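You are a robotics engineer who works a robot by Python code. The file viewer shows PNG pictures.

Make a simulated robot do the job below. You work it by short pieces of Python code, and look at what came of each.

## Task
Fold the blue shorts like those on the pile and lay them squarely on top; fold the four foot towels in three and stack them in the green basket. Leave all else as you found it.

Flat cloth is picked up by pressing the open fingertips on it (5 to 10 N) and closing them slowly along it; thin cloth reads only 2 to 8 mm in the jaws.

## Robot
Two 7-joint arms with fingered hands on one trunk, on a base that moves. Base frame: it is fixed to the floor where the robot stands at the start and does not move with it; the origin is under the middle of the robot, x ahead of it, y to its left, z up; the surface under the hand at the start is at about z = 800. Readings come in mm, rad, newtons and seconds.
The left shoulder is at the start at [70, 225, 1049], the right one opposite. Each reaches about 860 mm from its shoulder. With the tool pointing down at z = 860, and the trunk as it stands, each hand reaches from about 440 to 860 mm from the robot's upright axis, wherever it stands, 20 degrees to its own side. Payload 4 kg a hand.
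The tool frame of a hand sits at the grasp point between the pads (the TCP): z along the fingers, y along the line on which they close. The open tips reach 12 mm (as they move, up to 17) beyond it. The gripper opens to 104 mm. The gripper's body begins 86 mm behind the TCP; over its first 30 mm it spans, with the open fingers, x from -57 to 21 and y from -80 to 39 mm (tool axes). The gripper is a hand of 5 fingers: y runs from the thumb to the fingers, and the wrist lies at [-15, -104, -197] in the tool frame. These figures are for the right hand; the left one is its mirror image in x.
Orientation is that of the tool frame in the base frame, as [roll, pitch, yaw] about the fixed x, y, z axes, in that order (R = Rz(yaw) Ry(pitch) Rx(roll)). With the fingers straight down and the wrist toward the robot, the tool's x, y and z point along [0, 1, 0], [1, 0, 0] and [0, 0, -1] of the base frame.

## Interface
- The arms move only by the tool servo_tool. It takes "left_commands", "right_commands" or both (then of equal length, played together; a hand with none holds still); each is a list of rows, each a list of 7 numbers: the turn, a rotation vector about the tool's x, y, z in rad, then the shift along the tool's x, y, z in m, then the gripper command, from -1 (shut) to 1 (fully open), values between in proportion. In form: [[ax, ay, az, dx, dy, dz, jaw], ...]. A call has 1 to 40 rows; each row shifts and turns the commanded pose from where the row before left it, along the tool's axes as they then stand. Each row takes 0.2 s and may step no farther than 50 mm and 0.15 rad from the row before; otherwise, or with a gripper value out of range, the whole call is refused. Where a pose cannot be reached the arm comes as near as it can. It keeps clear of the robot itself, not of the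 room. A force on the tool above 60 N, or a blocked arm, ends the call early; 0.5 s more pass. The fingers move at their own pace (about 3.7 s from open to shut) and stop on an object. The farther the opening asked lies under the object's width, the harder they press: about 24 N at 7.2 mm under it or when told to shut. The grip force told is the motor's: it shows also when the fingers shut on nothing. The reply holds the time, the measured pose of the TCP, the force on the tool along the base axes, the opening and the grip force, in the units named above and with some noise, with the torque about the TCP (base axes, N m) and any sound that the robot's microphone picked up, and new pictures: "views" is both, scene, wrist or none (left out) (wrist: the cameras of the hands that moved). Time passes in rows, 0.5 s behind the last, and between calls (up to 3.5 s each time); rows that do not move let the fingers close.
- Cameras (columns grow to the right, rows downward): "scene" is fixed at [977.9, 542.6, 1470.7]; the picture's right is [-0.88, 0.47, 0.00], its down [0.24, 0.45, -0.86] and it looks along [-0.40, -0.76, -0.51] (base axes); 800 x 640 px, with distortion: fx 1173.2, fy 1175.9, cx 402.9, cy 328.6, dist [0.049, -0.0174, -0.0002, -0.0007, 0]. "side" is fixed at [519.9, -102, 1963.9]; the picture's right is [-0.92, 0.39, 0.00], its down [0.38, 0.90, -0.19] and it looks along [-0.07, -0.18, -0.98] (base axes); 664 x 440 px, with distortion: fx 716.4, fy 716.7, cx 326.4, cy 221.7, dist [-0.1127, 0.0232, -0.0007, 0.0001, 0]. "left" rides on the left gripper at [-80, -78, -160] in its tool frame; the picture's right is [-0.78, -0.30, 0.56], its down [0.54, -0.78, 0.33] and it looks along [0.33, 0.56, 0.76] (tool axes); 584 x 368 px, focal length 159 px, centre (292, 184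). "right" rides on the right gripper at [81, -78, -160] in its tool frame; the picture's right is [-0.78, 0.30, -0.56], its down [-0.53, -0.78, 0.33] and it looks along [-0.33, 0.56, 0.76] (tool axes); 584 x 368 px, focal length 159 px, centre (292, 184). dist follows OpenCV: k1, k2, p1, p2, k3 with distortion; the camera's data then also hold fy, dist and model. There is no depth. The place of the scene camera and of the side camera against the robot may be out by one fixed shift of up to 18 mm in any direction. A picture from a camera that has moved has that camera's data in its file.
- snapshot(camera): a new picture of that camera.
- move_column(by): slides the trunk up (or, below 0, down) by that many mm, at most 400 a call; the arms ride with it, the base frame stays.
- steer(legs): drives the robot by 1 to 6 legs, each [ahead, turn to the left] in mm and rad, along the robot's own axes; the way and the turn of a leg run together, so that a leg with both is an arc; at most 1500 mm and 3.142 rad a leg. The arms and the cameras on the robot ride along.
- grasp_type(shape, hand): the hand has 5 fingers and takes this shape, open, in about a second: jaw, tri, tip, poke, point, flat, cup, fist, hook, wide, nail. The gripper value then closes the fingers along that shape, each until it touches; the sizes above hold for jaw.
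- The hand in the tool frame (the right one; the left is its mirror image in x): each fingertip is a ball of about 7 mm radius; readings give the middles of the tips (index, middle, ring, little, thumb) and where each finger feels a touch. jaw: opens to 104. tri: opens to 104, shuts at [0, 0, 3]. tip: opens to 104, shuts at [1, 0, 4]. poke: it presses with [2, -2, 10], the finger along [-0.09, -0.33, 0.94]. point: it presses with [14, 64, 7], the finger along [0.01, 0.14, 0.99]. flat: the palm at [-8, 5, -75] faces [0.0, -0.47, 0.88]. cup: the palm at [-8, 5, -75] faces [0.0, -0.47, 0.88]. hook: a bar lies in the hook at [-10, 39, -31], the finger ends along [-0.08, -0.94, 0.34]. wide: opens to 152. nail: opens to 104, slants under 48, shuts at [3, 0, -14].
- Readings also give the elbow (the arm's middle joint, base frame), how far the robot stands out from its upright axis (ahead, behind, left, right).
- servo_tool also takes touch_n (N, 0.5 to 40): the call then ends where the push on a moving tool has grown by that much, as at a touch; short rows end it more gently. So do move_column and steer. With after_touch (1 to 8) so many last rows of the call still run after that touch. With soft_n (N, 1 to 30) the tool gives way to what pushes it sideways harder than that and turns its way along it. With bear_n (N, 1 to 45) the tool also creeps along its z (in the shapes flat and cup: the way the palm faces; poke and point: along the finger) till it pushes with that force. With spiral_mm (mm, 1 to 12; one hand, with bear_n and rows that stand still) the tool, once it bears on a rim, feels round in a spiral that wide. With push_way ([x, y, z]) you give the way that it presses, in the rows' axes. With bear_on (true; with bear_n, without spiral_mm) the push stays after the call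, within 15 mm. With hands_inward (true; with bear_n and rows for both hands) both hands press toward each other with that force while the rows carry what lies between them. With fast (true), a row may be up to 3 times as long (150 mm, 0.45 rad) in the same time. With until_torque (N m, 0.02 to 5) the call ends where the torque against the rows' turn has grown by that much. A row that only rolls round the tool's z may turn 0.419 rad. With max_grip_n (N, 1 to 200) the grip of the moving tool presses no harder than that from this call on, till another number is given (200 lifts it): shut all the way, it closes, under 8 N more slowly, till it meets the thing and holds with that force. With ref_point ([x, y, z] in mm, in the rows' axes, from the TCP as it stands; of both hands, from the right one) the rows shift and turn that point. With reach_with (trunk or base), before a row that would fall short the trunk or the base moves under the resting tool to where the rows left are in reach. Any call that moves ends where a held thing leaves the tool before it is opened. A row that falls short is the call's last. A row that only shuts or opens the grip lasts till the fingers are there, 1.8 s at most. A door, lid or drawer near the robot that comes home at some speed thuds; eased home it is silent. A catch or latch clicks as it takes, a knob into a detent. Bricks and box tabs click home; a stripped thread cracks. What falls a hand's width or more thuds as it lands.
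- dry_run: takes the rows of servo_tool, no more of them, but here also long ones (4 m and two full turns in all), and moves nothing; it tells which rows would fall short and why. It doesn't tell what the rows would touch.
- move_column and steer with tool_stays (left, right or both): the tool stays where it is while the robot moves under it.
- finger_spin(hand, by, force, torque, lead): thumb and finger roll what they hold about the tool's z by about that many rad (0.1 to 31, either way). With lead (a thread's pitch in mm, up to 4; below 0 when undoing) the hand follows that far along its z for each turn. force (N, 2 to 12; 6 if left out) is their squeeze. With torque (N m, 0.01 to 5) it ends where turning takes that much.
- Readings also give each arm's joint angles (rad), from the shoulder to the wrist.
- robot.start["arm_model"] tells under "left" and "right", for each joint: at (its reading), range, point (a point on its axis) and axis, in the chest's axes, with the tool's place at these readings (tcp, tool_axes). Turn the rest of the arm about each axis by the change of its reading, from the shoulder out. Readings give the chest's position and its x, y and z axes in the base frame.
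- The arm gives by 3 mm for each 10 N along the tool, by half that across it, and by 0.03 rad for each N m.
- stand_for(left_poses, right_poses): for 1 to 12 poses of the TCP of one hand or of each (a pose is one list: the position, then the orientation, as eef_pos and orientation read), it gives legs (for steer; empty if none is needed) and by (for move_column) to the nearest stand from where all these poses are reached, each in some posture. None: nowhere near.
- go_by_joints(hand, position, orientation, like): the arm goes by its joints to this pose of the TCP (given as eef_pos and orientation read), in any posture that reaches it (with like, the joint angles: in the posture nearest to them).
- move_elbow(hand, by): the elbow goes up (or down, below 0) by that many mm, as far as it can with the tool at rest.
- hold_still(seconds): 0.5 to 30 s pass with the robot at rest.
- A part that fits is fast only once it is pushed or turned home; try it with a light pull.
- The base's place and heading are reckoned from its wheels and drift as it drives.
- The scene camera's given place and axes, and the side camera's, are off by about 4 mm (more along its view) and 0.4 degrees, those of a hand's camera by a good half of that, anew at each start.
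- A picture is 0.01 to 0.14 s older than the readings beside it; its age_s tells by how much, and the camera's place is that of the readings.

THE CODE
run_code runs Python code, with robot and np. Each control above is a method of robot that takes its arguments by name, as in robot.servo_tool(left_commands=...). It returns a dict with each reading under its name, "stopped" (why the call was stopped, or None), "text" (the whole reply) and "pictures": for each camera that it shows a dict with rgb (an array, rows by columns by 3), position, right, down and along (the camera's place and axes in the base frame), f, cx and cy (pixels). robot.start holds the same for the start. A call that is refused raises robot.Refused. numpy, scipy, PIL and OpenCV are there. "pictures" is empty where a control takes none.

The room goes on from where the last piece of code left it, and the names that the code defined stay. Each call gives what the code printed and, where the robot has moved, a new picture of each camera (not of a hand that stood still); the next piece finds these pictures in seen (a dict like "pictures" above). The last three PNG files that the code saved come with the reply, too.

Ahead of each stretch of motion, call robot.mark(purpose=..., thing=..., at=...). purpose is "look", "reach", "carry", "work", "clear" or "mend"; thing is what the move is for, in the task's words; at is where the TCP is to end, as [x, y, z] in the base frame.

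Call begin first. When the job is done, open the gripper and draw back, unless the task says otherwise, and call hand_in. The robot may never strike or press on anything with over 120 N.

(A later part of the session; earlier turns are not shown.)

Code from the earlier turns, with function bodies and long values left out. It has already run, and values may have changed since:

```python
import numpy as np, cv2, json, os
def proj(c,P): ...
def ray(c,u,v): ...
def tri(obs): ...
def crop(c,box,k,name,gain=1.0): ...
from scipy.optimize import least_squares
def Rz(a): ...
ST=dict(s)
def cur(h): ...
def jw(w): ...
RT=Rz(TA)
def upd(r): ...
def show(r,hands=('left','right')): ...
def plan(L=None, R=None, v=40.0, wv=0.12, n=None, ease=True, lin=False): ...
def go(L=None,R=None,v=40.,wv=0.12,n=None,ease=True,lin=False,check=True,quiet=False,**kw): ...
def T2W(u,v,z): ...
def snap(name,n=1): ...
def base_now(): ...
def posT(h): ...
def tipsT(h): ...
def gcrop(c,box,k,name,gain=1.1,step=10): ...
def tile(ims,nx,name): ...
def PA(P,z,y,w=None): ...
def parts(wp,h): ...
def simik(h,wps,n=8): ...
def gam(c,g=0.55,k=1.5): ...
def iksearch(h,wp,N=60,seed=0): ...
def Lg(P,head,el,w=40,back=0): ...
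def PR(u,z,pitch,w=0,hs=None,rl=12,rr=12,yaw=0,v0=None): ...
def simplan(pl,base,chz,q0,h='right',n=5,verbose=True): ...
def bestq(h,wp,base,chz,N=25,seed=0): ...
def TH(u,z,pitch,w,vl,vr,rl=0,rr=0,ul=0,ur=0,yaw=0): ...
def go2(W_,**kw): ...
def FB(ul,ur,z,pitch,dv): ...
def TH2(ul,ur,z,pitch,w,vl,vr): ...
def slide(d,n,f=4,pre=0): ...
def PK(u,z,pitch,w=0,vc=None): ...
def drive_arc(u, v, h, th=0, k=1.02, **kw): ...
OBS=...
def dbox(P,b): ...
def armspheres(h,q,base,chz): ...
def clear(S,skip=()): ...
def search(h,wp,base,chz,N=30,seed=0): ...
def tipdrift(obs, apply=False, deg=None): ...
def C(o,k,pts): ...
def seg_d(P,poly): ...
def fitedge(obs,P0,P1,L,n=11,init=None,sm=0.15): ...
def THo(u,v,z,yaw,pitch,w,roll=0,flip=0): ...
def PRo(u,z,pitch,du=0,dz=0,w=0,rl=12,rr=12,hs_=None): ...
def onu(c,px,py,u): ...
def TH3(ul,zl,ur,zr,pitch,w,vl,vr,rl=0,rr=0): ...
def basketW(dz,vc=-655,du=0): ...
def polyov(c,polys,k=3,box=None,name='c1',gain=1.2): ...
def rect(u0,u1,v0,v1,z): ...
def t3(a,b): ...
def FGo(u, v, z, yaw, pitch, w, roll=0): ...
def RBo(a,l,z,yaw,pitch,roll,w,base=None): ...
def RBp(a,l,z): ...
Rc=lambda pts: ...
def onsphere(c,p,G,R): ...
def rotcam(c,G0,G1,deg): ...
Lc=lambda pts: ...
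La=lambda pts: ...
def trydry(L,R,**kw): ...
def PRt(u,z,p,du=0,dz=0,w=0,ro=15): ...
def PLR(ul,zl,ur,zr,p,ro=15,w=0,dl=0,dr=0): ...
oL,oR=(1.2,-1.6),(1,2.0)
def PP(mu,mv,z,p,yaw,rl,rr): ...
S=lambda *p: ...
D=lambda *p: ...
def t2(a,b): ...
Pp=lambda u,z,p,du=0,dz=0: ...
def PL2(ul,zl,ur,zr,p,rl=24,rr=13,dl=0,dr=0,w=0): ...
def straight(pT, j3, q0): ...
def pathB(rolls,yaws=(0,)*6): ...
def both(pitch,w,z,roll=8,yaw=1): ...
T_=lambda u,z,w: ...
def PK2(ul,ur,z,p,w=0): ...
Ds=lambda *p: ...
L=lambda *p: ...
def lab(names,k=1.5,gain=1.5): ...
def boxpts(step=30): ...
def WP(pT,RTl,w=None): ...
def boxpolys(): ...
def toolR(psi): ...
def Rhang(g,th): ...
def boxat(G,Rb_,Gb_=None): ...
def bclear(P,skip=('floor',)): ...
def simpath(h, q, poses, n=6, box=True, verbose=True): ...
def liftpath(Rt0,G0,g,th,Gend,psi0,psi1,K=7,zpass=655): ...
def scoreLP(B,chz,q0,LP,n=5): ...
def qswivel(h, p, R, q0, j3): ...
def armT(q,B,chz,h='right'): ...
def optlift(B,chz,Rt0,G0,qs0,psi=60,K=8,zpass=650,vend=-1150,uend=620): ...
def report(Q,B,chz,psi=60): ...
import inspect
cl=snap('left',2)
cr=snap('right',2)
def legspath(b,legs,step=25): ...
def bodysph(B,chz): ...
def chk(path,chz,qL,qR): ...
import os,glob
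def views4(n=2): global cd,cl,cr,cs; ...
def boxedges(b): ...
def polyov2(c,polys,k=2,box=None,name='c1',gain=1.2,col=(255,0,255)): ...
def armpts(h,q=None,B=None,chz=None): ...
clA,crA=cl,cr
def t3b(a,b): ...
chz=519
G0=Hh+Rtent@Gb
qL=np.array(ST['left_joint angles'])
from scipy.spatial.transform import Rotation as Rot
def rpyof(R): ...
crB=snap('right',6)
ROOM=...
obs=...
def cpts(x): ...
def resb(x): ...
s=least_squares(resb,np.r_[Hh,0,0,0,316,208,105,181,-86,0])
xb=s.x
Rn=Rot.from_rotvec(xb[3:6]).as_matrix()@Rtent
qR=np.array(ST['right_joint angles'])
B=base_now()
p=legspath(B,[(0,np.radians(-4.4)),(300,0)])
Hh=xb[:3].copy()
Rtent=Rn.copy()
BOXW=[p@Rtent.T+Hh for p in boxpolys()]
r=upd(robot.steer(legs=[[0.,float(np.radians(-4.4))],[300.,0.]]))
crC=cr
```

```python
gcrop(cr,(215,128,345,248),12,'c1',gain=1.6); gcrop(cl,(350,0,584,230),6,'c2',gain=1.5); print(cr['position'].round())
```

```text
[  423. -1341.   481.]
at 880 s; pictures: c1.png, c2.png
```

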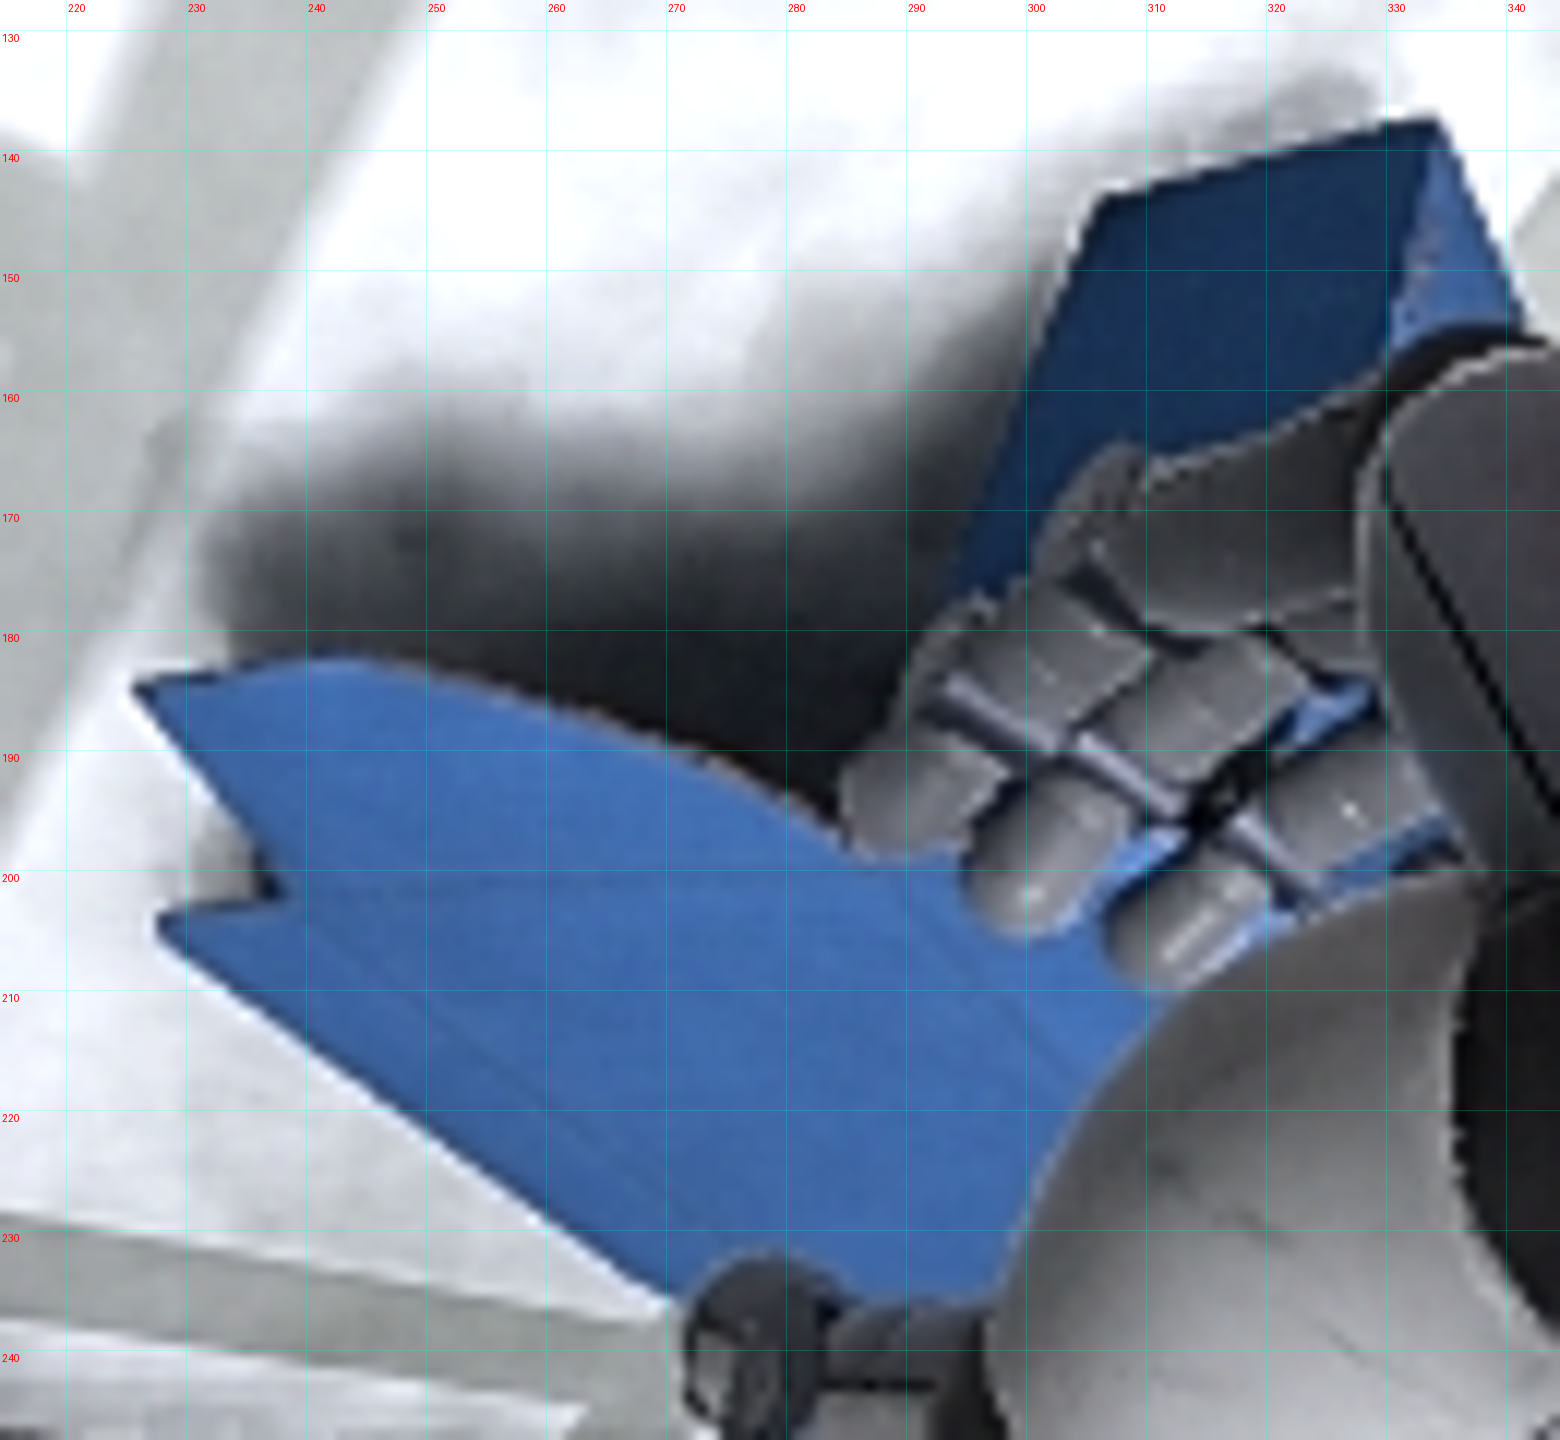

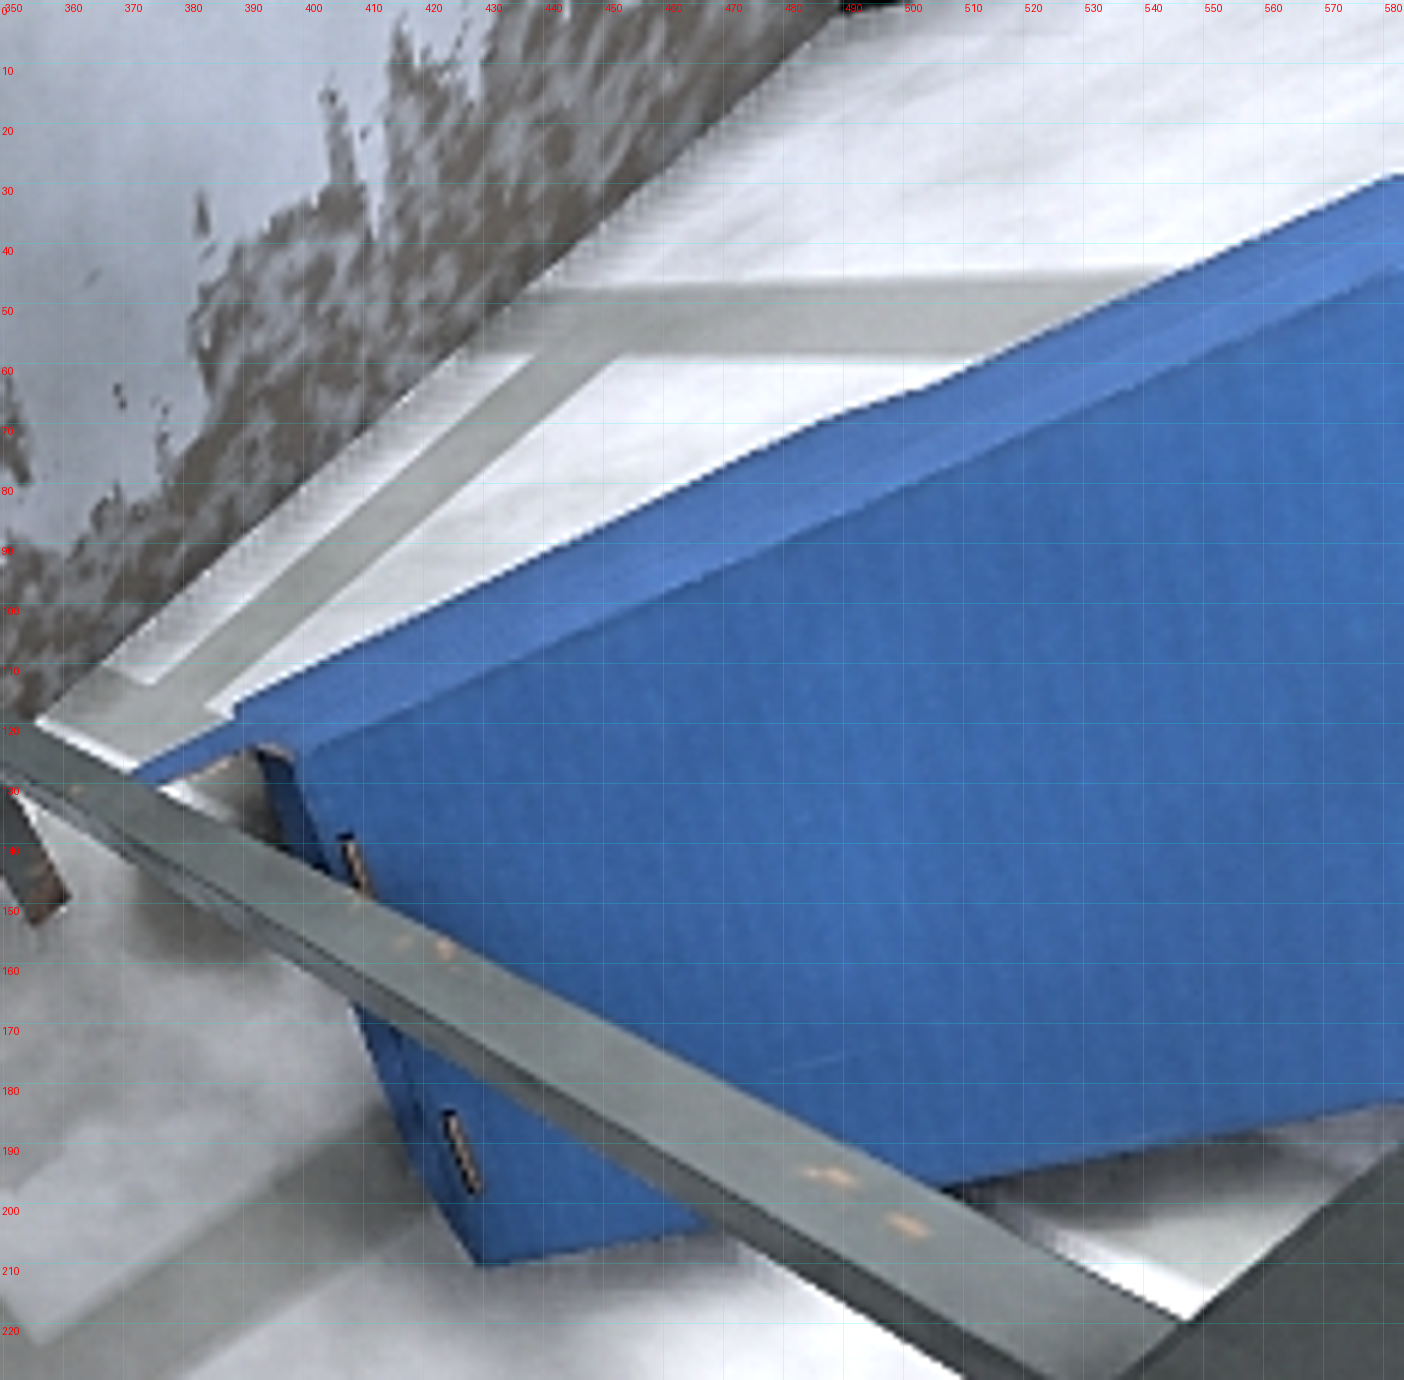

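```python
clC=cl
obs2=[('rn',crC,(306,143.5)),('bn',crC,(334,137.3)),('fl',crC,(225.5,184.5)),('tf',clC,(398.5,125)),('bf',clC,(429,210.5))]
def res2(x):
    R=Rot.from_rotvec(x[3:6]).as_matrix()@Rtent; P=cpts(x); out=[]; Q_=Rz(np.radians(x[14])); c0=np.array([600,-1100,0.])
    for k,c,px in obs2: out+=list(proj(c,R@P[k]+x[:3])-(np.array(px)-(oL if c is clC else oR)))
    for k,c,px in obs: out+=list(proj(c,Q_@(R@P[k]+x[:3]-c0)+c0+[x[12],x[13],0])-(np.array(px)-(oL if c is clA else oR)))
    return np.r_[out,(x[9]-181)/15,(x[10]+80)/10,x[11]/10,x[12]/15,x[13]/15,x[14]/2]
s=least_squares(res2,np.r_[Hh,0,0,0,xb[6:],0,0,0]); print(s.x.round(2),np.abs(s.fun).max().round(1)); xb2=s.x
Hh=xb2[:3].copy(); Rtent=Rot.from_rotvec(xb2[3:6]).as_matrix()@Rtent; print(Rtent.round(3))
def onlid(c,px,o=None):
    px=np.array(px)-(oR if o is None else o); d=ray(c,*px); p=np.array(c['position']); t=((Hh-p)@Rtent[:,2])/(d@Rtent[:,2]); return Rtent.T@(p+t*d-Hh)
for px in ((225.5,184.5),(233,182.7),(244,181.8),(252,183.5),(260,186),(272,190.5),(284,197),(238,201.5),(227.5,204.5),(265,200.5),(268,234.5),(300,211)): print(px,onlid(crC,px).round())
```

```text
[  606.51 -1139.75   170.85    -0.01    -0.01    -0.01   321.25   215.59
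    98.7    180.1    -72.11    -2.49     4.38     3.41     0.36] 2.3
[[ 0.723  0.43   0.54 ]
 [-0.341  0.903 -0.262]
 [-0.601  0.005  0.8  ]]
(225.5, 184.5) [170. -74.  -0.]
(233, 182.7) [131. -77.  -0.]
(244, 181.8) [ 88. -74.   0.]
(252, 183.5) [ 66. -64.  -0.]
(260, 186) [ 48. -51.  -0.]
(272, 190.5) [ 23. -29.  -0.]
(284, 197) [ 4.  1. -0.]
(238, 201.5) [206.  11.   0.]
(227.5, 204.5) [285.  26.  -0.]
(265, 200.5) [82. 13. -0.]
(268, 234.5) [280. 279.   0.]
(300, 211) [-8. 70. -0.]
at 880 s; pictures: none, as the robot has not moved
```

```python
FLAP=[(0,0),(-29,23),(-51,48),(-74,88),(-76,172),(8,208)]; BL,BW,BH,TAB=318,213,100,282
BP=boxpts(); BOXW=[p@Rtent.T+Hh for p in boxpolys()]
BD=boxpts(6)
psi=66; Gb=np.array([100.,-36,0]); G0=Hh+Rtent@Gb; Rg=Rtent@toolR(psi); pre=G0-100*Rg[:,2]
B1=tuple(float(x) for x in base_now()); chz=ST['chest position'][2]; q=np.array(ST['right_joint angles'])
p0=posT('right'); print(G0.round(),pre.round(),p0.round())
mid=pre-15*Rg[:,2]+50*Rtent[:,2]
pts=[p0+(mid-p0)*k for k in (.25,.5,.75,.9,1)]+[mid+(pre-mid)*k for k in (.33,.66,1)]+[pre+(G0-pre)*k for k in (.5,1)]
qs=simpath('right',q,[(B1,chz,p,Rg) for p in pts],n=3)
W=BD@Rtent.T+Hh
for qq in qs:
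    S=armspheres('right',qq,B1,chz); D=np.linalg.norm(S[:,None,:3]-W[None],axis=2)-S[:,3:4]; i,j=np.unravel_index(D.argmin(),D.shape); print(round(D.min()),i-14,BD[j].round(),end=' | ')
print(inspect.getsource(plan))
```

```text
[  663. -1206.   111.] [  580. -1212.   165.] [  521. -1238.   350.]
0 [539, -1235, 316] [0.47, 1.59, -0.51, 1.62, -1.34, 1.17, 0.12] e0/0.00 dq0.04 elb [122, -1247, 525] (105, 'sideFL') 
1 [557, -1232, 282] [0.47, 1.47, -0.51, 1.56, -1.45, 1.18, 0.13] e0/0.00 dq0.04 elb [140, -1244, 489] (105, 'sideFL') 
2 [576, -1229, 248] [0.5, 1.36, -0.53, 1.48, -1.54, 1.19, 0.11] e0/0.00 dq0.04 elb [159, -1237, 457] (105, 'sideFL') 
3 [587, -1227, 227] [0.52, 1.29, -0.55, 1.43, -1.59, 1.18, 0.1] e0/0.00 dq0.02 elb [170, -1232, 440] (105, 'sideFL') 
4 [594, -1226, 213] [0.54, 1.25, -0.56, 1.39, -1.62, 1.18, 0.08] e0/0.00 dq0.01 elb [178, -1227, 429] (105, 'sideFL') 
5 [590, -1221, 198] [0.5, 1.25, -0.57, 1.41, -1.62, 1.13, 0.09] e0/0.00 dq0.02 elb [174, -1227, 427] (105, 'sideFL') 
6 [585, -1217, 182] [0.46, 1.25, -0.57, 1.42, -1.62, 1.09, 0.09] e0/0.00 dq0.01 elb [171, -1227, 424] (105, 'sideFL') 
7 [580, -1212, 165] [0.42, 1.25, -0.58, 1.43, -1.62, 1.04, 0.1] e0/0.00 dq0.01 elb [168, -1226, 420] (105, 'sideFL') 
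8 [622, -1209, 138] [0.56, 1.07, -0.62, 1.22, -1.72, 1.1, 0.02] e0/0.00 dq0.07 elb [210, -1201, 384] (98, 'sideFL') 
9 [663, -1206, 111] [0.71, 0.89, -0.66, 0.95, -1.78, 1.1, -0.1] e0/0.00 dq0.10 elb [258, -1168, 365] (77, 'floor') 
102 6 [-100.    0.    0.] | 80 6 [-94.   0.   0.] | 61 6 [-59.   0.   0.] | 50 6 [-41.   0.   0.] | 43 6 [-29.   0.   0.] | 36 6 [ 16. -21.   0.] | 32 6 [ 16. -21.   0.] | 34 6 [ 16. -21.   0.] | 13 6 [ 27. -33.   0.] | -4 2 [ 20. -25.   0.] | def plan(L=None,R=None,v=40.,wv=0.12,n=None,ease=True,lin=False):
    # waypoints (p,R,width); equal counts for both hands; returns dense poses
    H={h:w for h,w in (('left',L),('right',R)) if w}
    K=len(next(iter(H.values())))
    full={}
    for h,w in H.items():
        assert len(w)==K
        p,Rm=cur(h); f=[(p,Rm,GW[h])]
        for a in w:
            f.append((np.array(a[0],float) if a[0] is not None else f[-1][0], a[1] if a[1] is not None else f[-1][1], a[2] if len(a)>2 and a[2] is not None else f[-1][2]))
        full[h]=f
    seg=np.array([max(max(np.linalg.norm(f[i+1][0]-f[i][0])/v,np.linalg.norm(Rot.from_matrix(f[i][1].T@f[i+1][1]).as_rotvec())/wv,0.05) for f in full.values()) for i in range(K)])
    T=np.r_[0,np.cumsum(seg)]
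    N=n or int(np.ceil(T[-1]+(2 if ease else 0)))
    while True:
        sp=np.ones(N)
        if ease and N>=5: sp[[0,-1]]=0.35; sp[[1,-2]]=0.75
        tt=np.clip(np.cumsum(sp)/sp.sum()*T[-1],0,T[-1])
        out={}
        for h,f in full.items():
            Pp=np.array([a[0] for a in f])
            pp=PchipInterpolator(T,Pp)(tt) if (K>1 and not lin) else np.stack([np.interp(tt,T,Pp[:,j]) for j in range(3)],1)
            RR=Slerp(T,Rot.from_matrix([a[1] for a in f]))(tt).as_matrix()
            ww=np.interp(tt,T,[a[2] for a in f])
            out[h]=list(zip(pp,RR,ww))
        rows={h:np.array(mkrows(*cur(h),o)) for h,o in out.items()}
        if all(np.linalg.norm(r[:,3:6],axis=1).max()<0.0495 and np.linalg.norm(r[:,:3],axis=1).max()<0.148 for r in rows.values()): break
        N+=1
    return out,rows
at 880 s; pictures: none, as the robot has not moved
```

```python
psi=62; Gb=np.array([98.,-39,0]); G0=Hh+Rtent@Gb; Rg=Rtent@toolR(psi); pre=G0-100*Rg[:,2]
mid=pre-15*Rg[:,2]+55*Rtent[:,2]
robot.mark(purpose='mend',thing='shoe box',at=[float(x) for x in T2W(*G0)])
r=go(R=[WP(mid,Rg,44),WP(pre,Rg,44)],v=28)
print(ST['right_joint angles'],ST['chest position'])
crD=snap('right',6); polyov2(crD,BOXW,3,name='c1',gain=1.5)
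```

```text
rows 10, wall 3s; err {'right': [93.0, 28.2, -0.2]}
t=883.4 stopped=None
 right: T[576.3, -1221.3, 164.4] F=[-1.6, -0.5, -1.4] w=43.2 g=0.0 elbowT=[165.0, -1226.0, 417.0]
  right joints allow a turn about the tool's z of: [4.014, -1.396]
[0.379, 1.241, -0.52, 1.36, -1.529, 1.063, -0.061] [-57.3, -720.1, 518.5]
at 883 s; pictures: scene, right, side, c1.png
```

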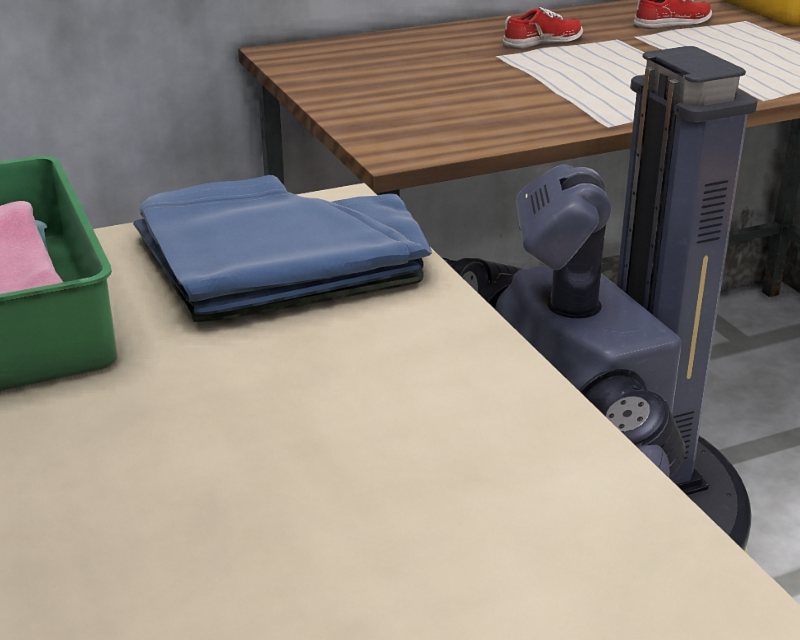

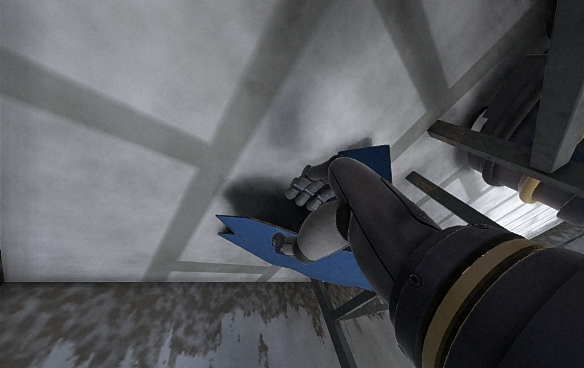

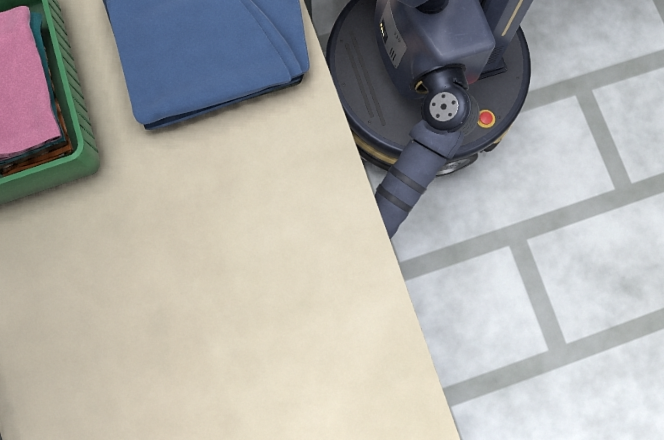

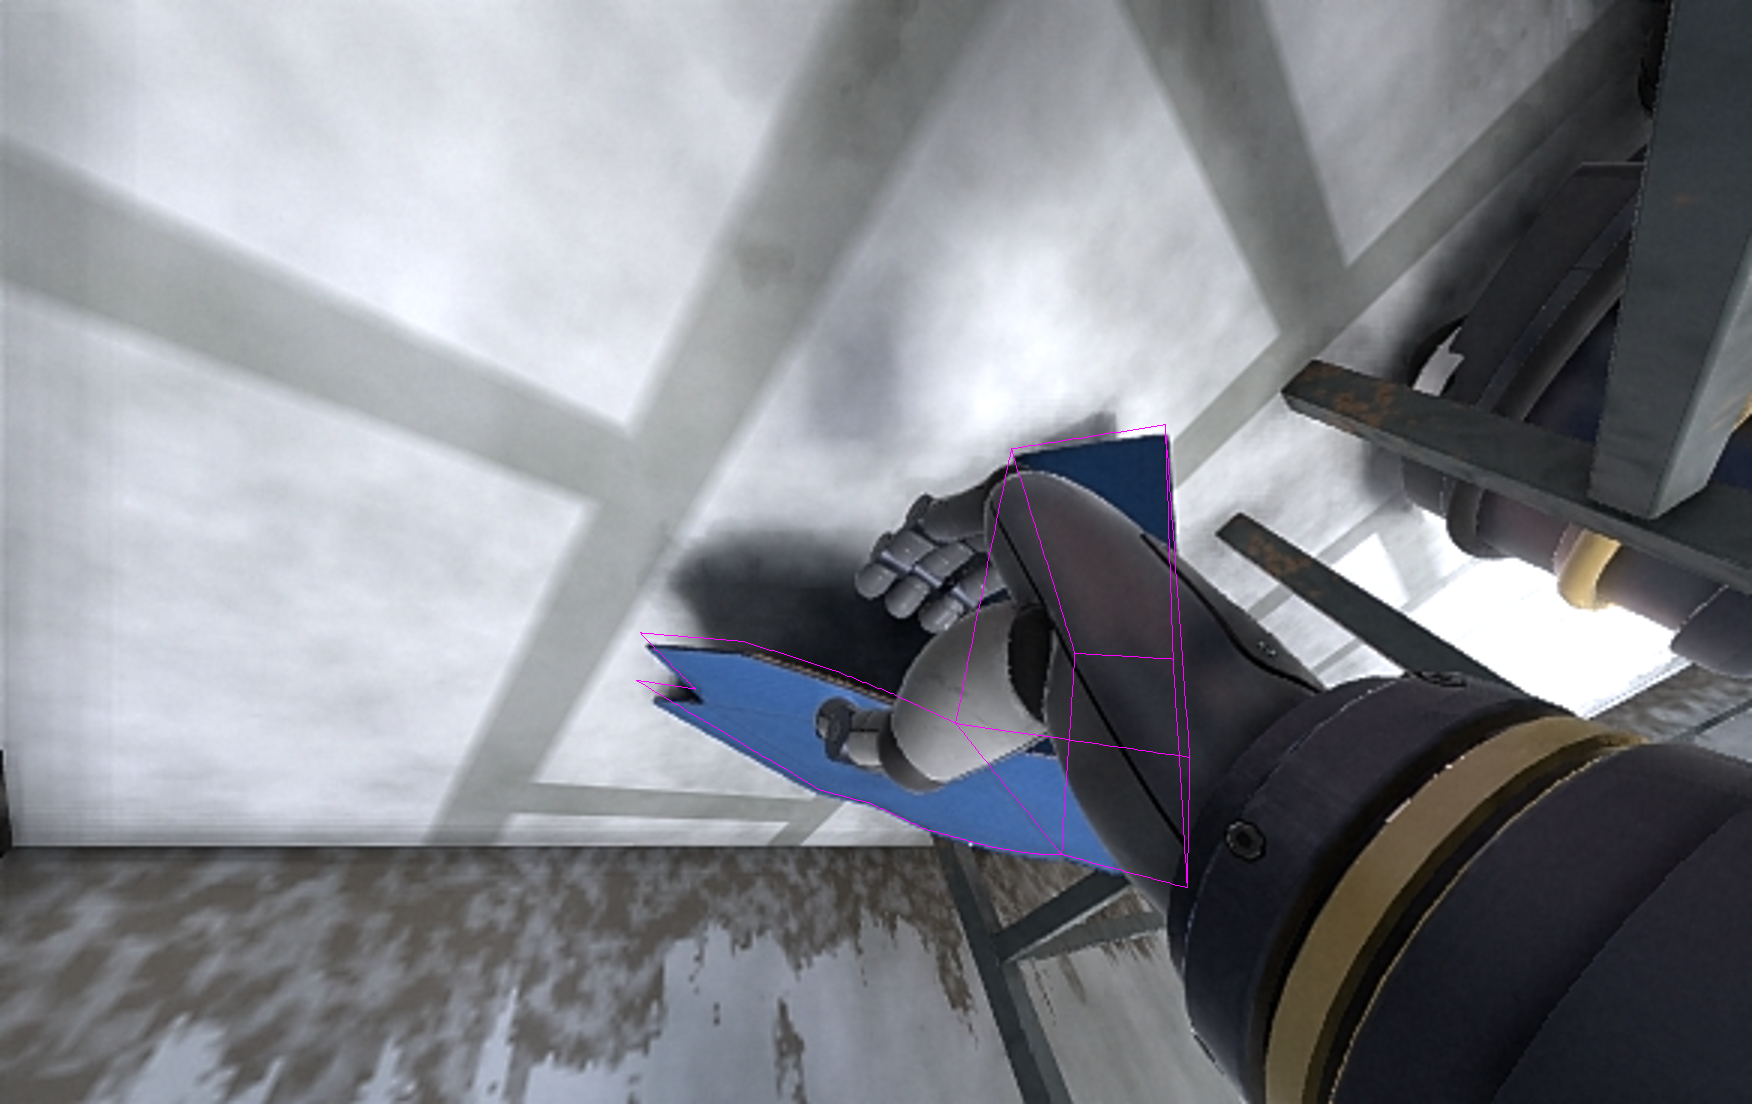

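```python
gcrop(crD,(205,195,325,280),12,'c1',gain=1.6)
for nm,a,b in (('fl',(225.5,184.5),(215.3,215)),('inner',(238,201.5),(234.5,233.3)),('tab',(227.5,204.5),(217.5,233)),('rn',(306,143.5),(337.5,151.5)),('bn',(334,137.3),(388.5,144.5))):
    P,e=tri([(crC,*(np.array(a)-oR)),(crD,*(np.array(b)-oR))]); print(nm,P.round(),(Rtent.T@(P-Hh)).round(),np.abs(e).max().round(1))
print(tipsT('right').round(), (proj(crD,tipsT('right'))+oR).round(1))
```

```text
fl [  688. -1267.    83.] [155. -81.   7.] 0.0
inner [  751. -1204.    59.] [193.   4.   5.] 0.2
tab [  810. -1217.    16.] [267.  17.   7.] 0.1
rn [  490. -1086.     2.] [  -1.   -3. -212.] 1.1
bn [  422. -1055.    66.] [ -99.   -4. -206.] 0.5
[[  563. -1219.   138.]
 [  564. -1202.   142.]
 [  562. -1186.   149.]
 [  551. -1174.   157.]
 [  595. -1230.   187.]] [[290.4 192. ]
 [300.2 198.9]
 [311.1 204.8]
 [324.9 205.8]
 [278.3 237.7]]
at 883 s; pictures: c1.png
```

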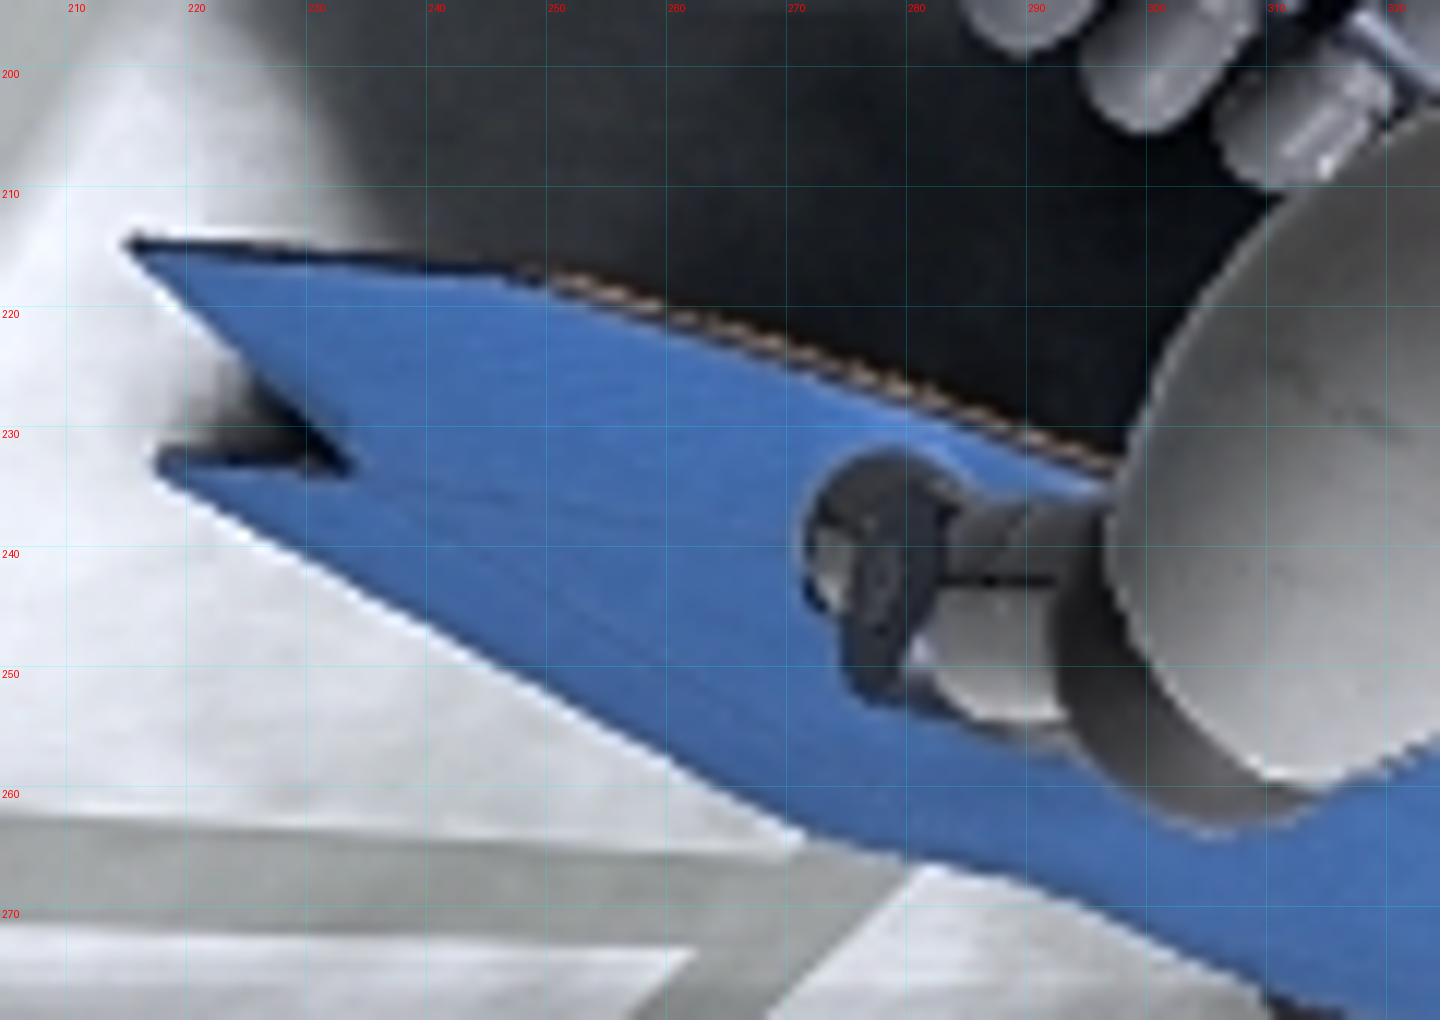

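```python
Hh=Hh+Rtent@[-10,-5,4]; BOXW=[p@Rtent.T+Hh for p in boxpolys()]
G0=Hh+Rtent@Gb; print(G0.round())
r=go(R=[WP(G0-55*Rg[:,2],Rg,42),WP(G0,Rg,32)],v=18)
print(ST['right_joint angles'])
crE=snap('right',6); polyov2(crE,BOXW,3,name='c1',gain=1.5); clE=snap('left',3); print('left cam change',np.abs(clE['rgb'][0:230,380:].astype(float)-clC['rgb'][0:230,380:]).mean())
```

```text
[  653. -1211.   121.]
rows 7, wall 2s; err {'right': [93.4, 29.8, -0.4]}
t=885.2 stopped=None
 right: T[653.6, -1209.6, 120.6] F=[-0.9, -0.5, -0.8] w=32.4 g=0.0 elbowT=[247.0, -1176.0, 368.0]
  right joints allow a turn about the tool's z of: [1.047, -1.396]
[0.672, 0.934, -0.621, 0.974, -1.714, 1.129, -0.183]
left cam change 2.9852230747371413
at 885 s; pictures: scene, right, side, c1.png
```

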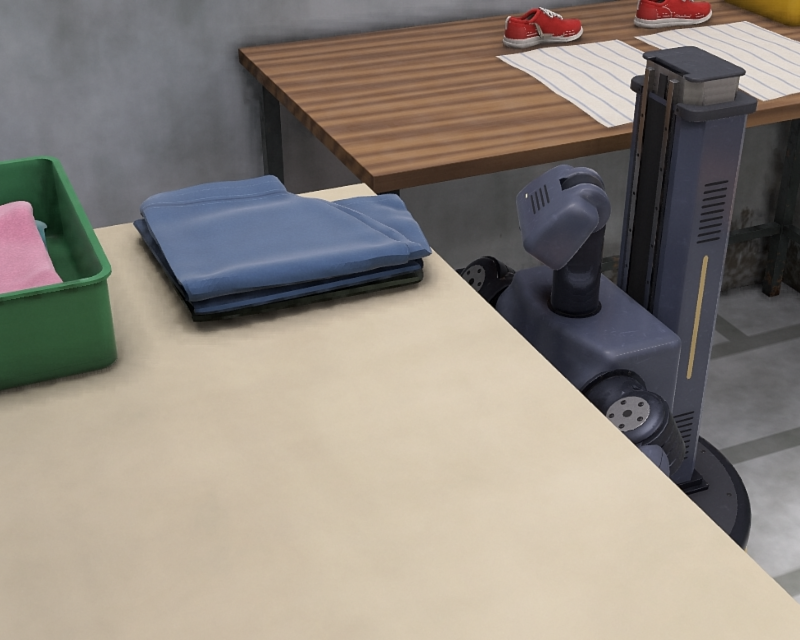

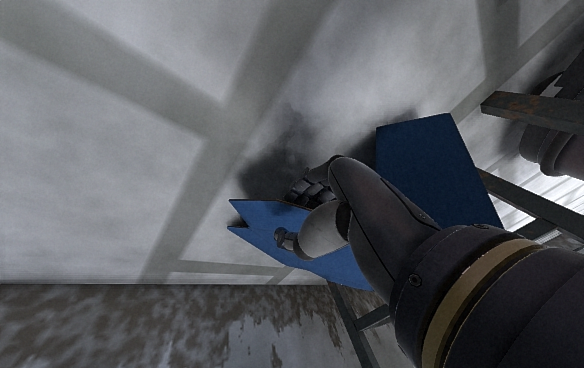

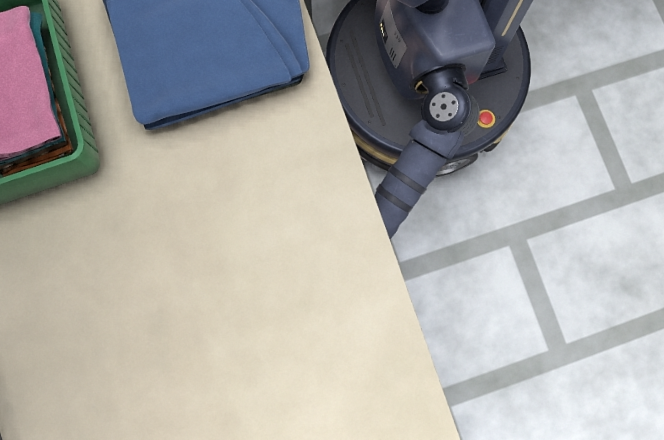

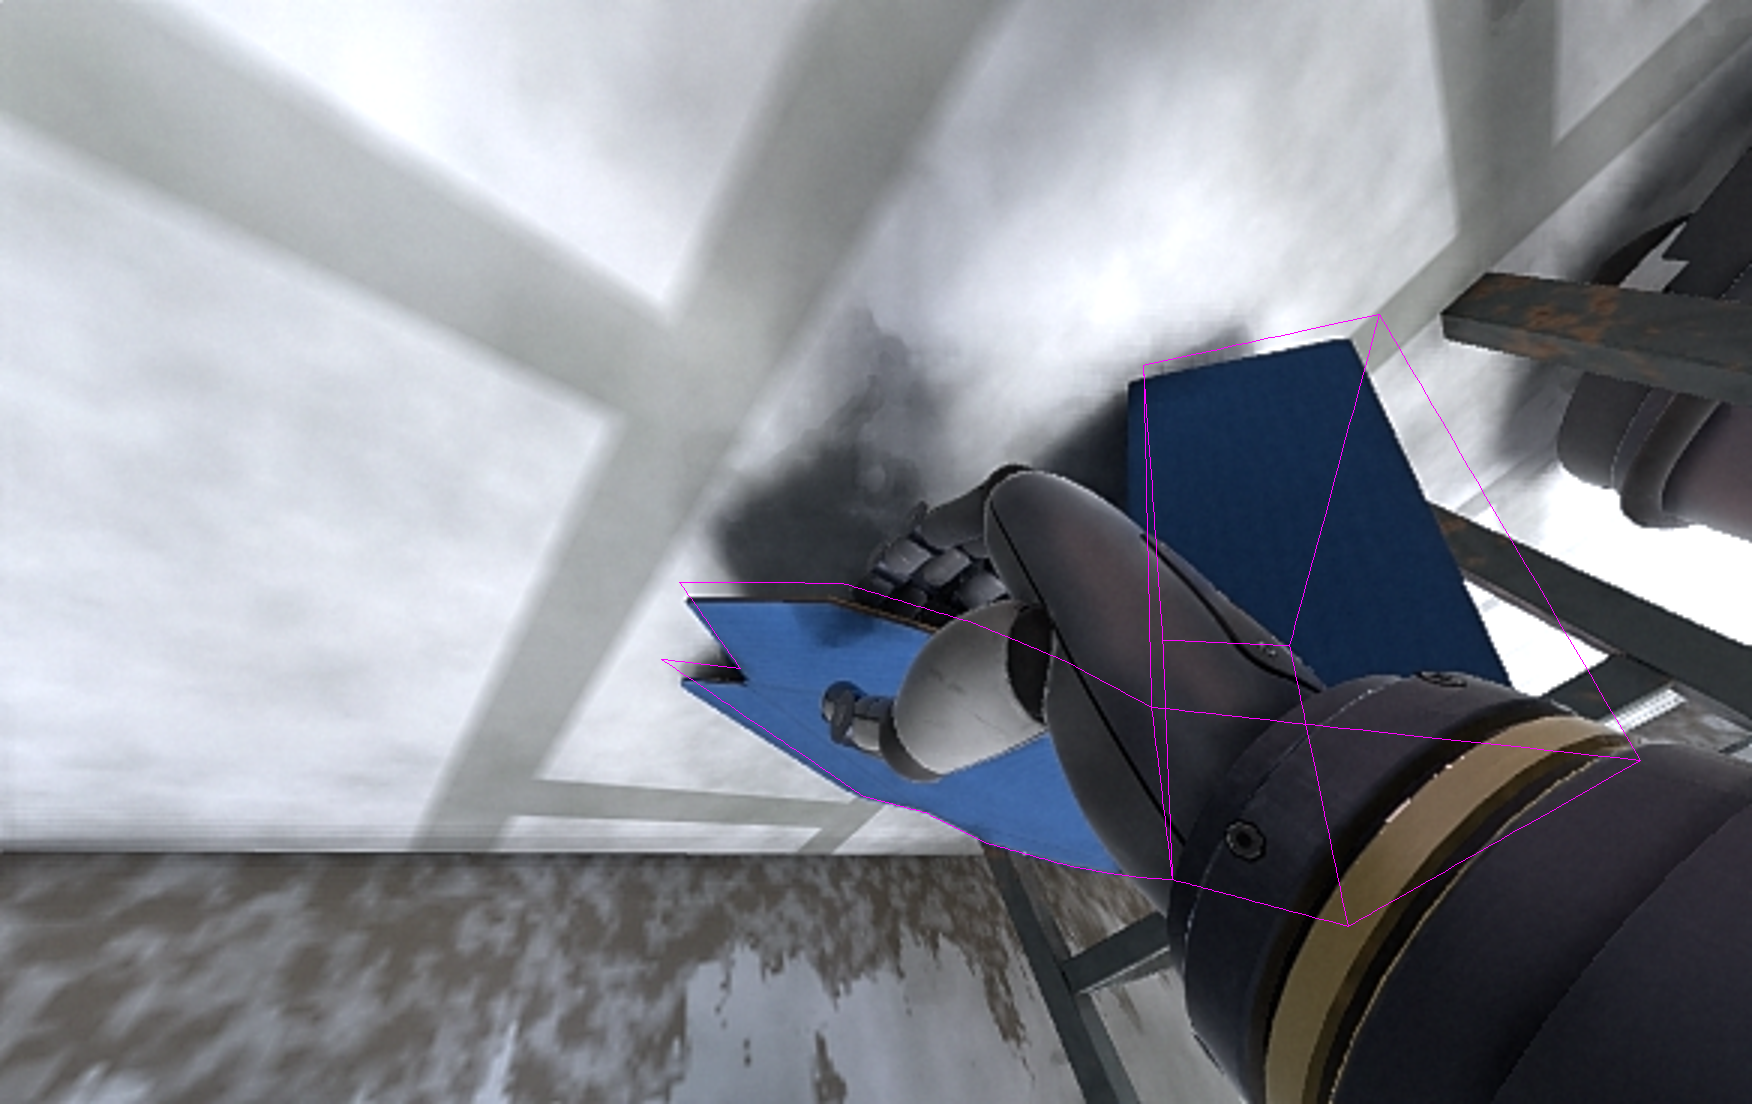

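```python
gcrop(crE,(215,170,335,275),12,'c1',gain=1.6)
print(t3b.__name__)
ims=[crop(c,(360,90,480,230),5,'c3',1.5) for c in (clC,clE)]; tile(ims,2,'c2'); os.remove('/tmp/c3.png')
pT=posT('right'); RTl=RT.T@cur('right')[1]
for nm,a,b,c in (('fl',(225.5,184.5),(215.3,215),(228.5,199.5)),('inner',(238,201.5),(234.3,233.5),(248.5,227)),('tab',(227.5,204.5),(217.5,233),(227,227.5)),('rn',(306,143.5),(337.5,151.5),(376,127)),('bn',(334,137.3),(388.5,144.5),(449.5,112.7))):
    P,e=tri([(crC,*(np.array(a)-oR)),(crD,*(np.array(b)-oR)),(crE,*(np.array(c)-oR))]); print(nm,P.round(),(Rtent.T@(P-Hh)).round(),'tool',(RTl.T@(P-pT)).round(),np.abs(e).max().round(1))
```

```text
t3b
fl [  689. -1267.    83.] [166. -75.   3.] tool [65. -4. 43.] 1.3
inner [  750. -1205.    62.] [201.   7.   3.] tool [  8.  -3. 113.] 0.9
tab [  806. -1219.    21.] [271.  19.   5.] tool [ 31.  -5. 180.] 0.9
rn [  491. -1083.    -0.] [  10.    5. -218.] tool [-81. 217. -58.] 1.4
bn [  422. -1053.    65.] [ -89.    4. -211.] tool [-125.  210. -146.] 1.3
at 885 s; pictures: c1.png, c2.png
```

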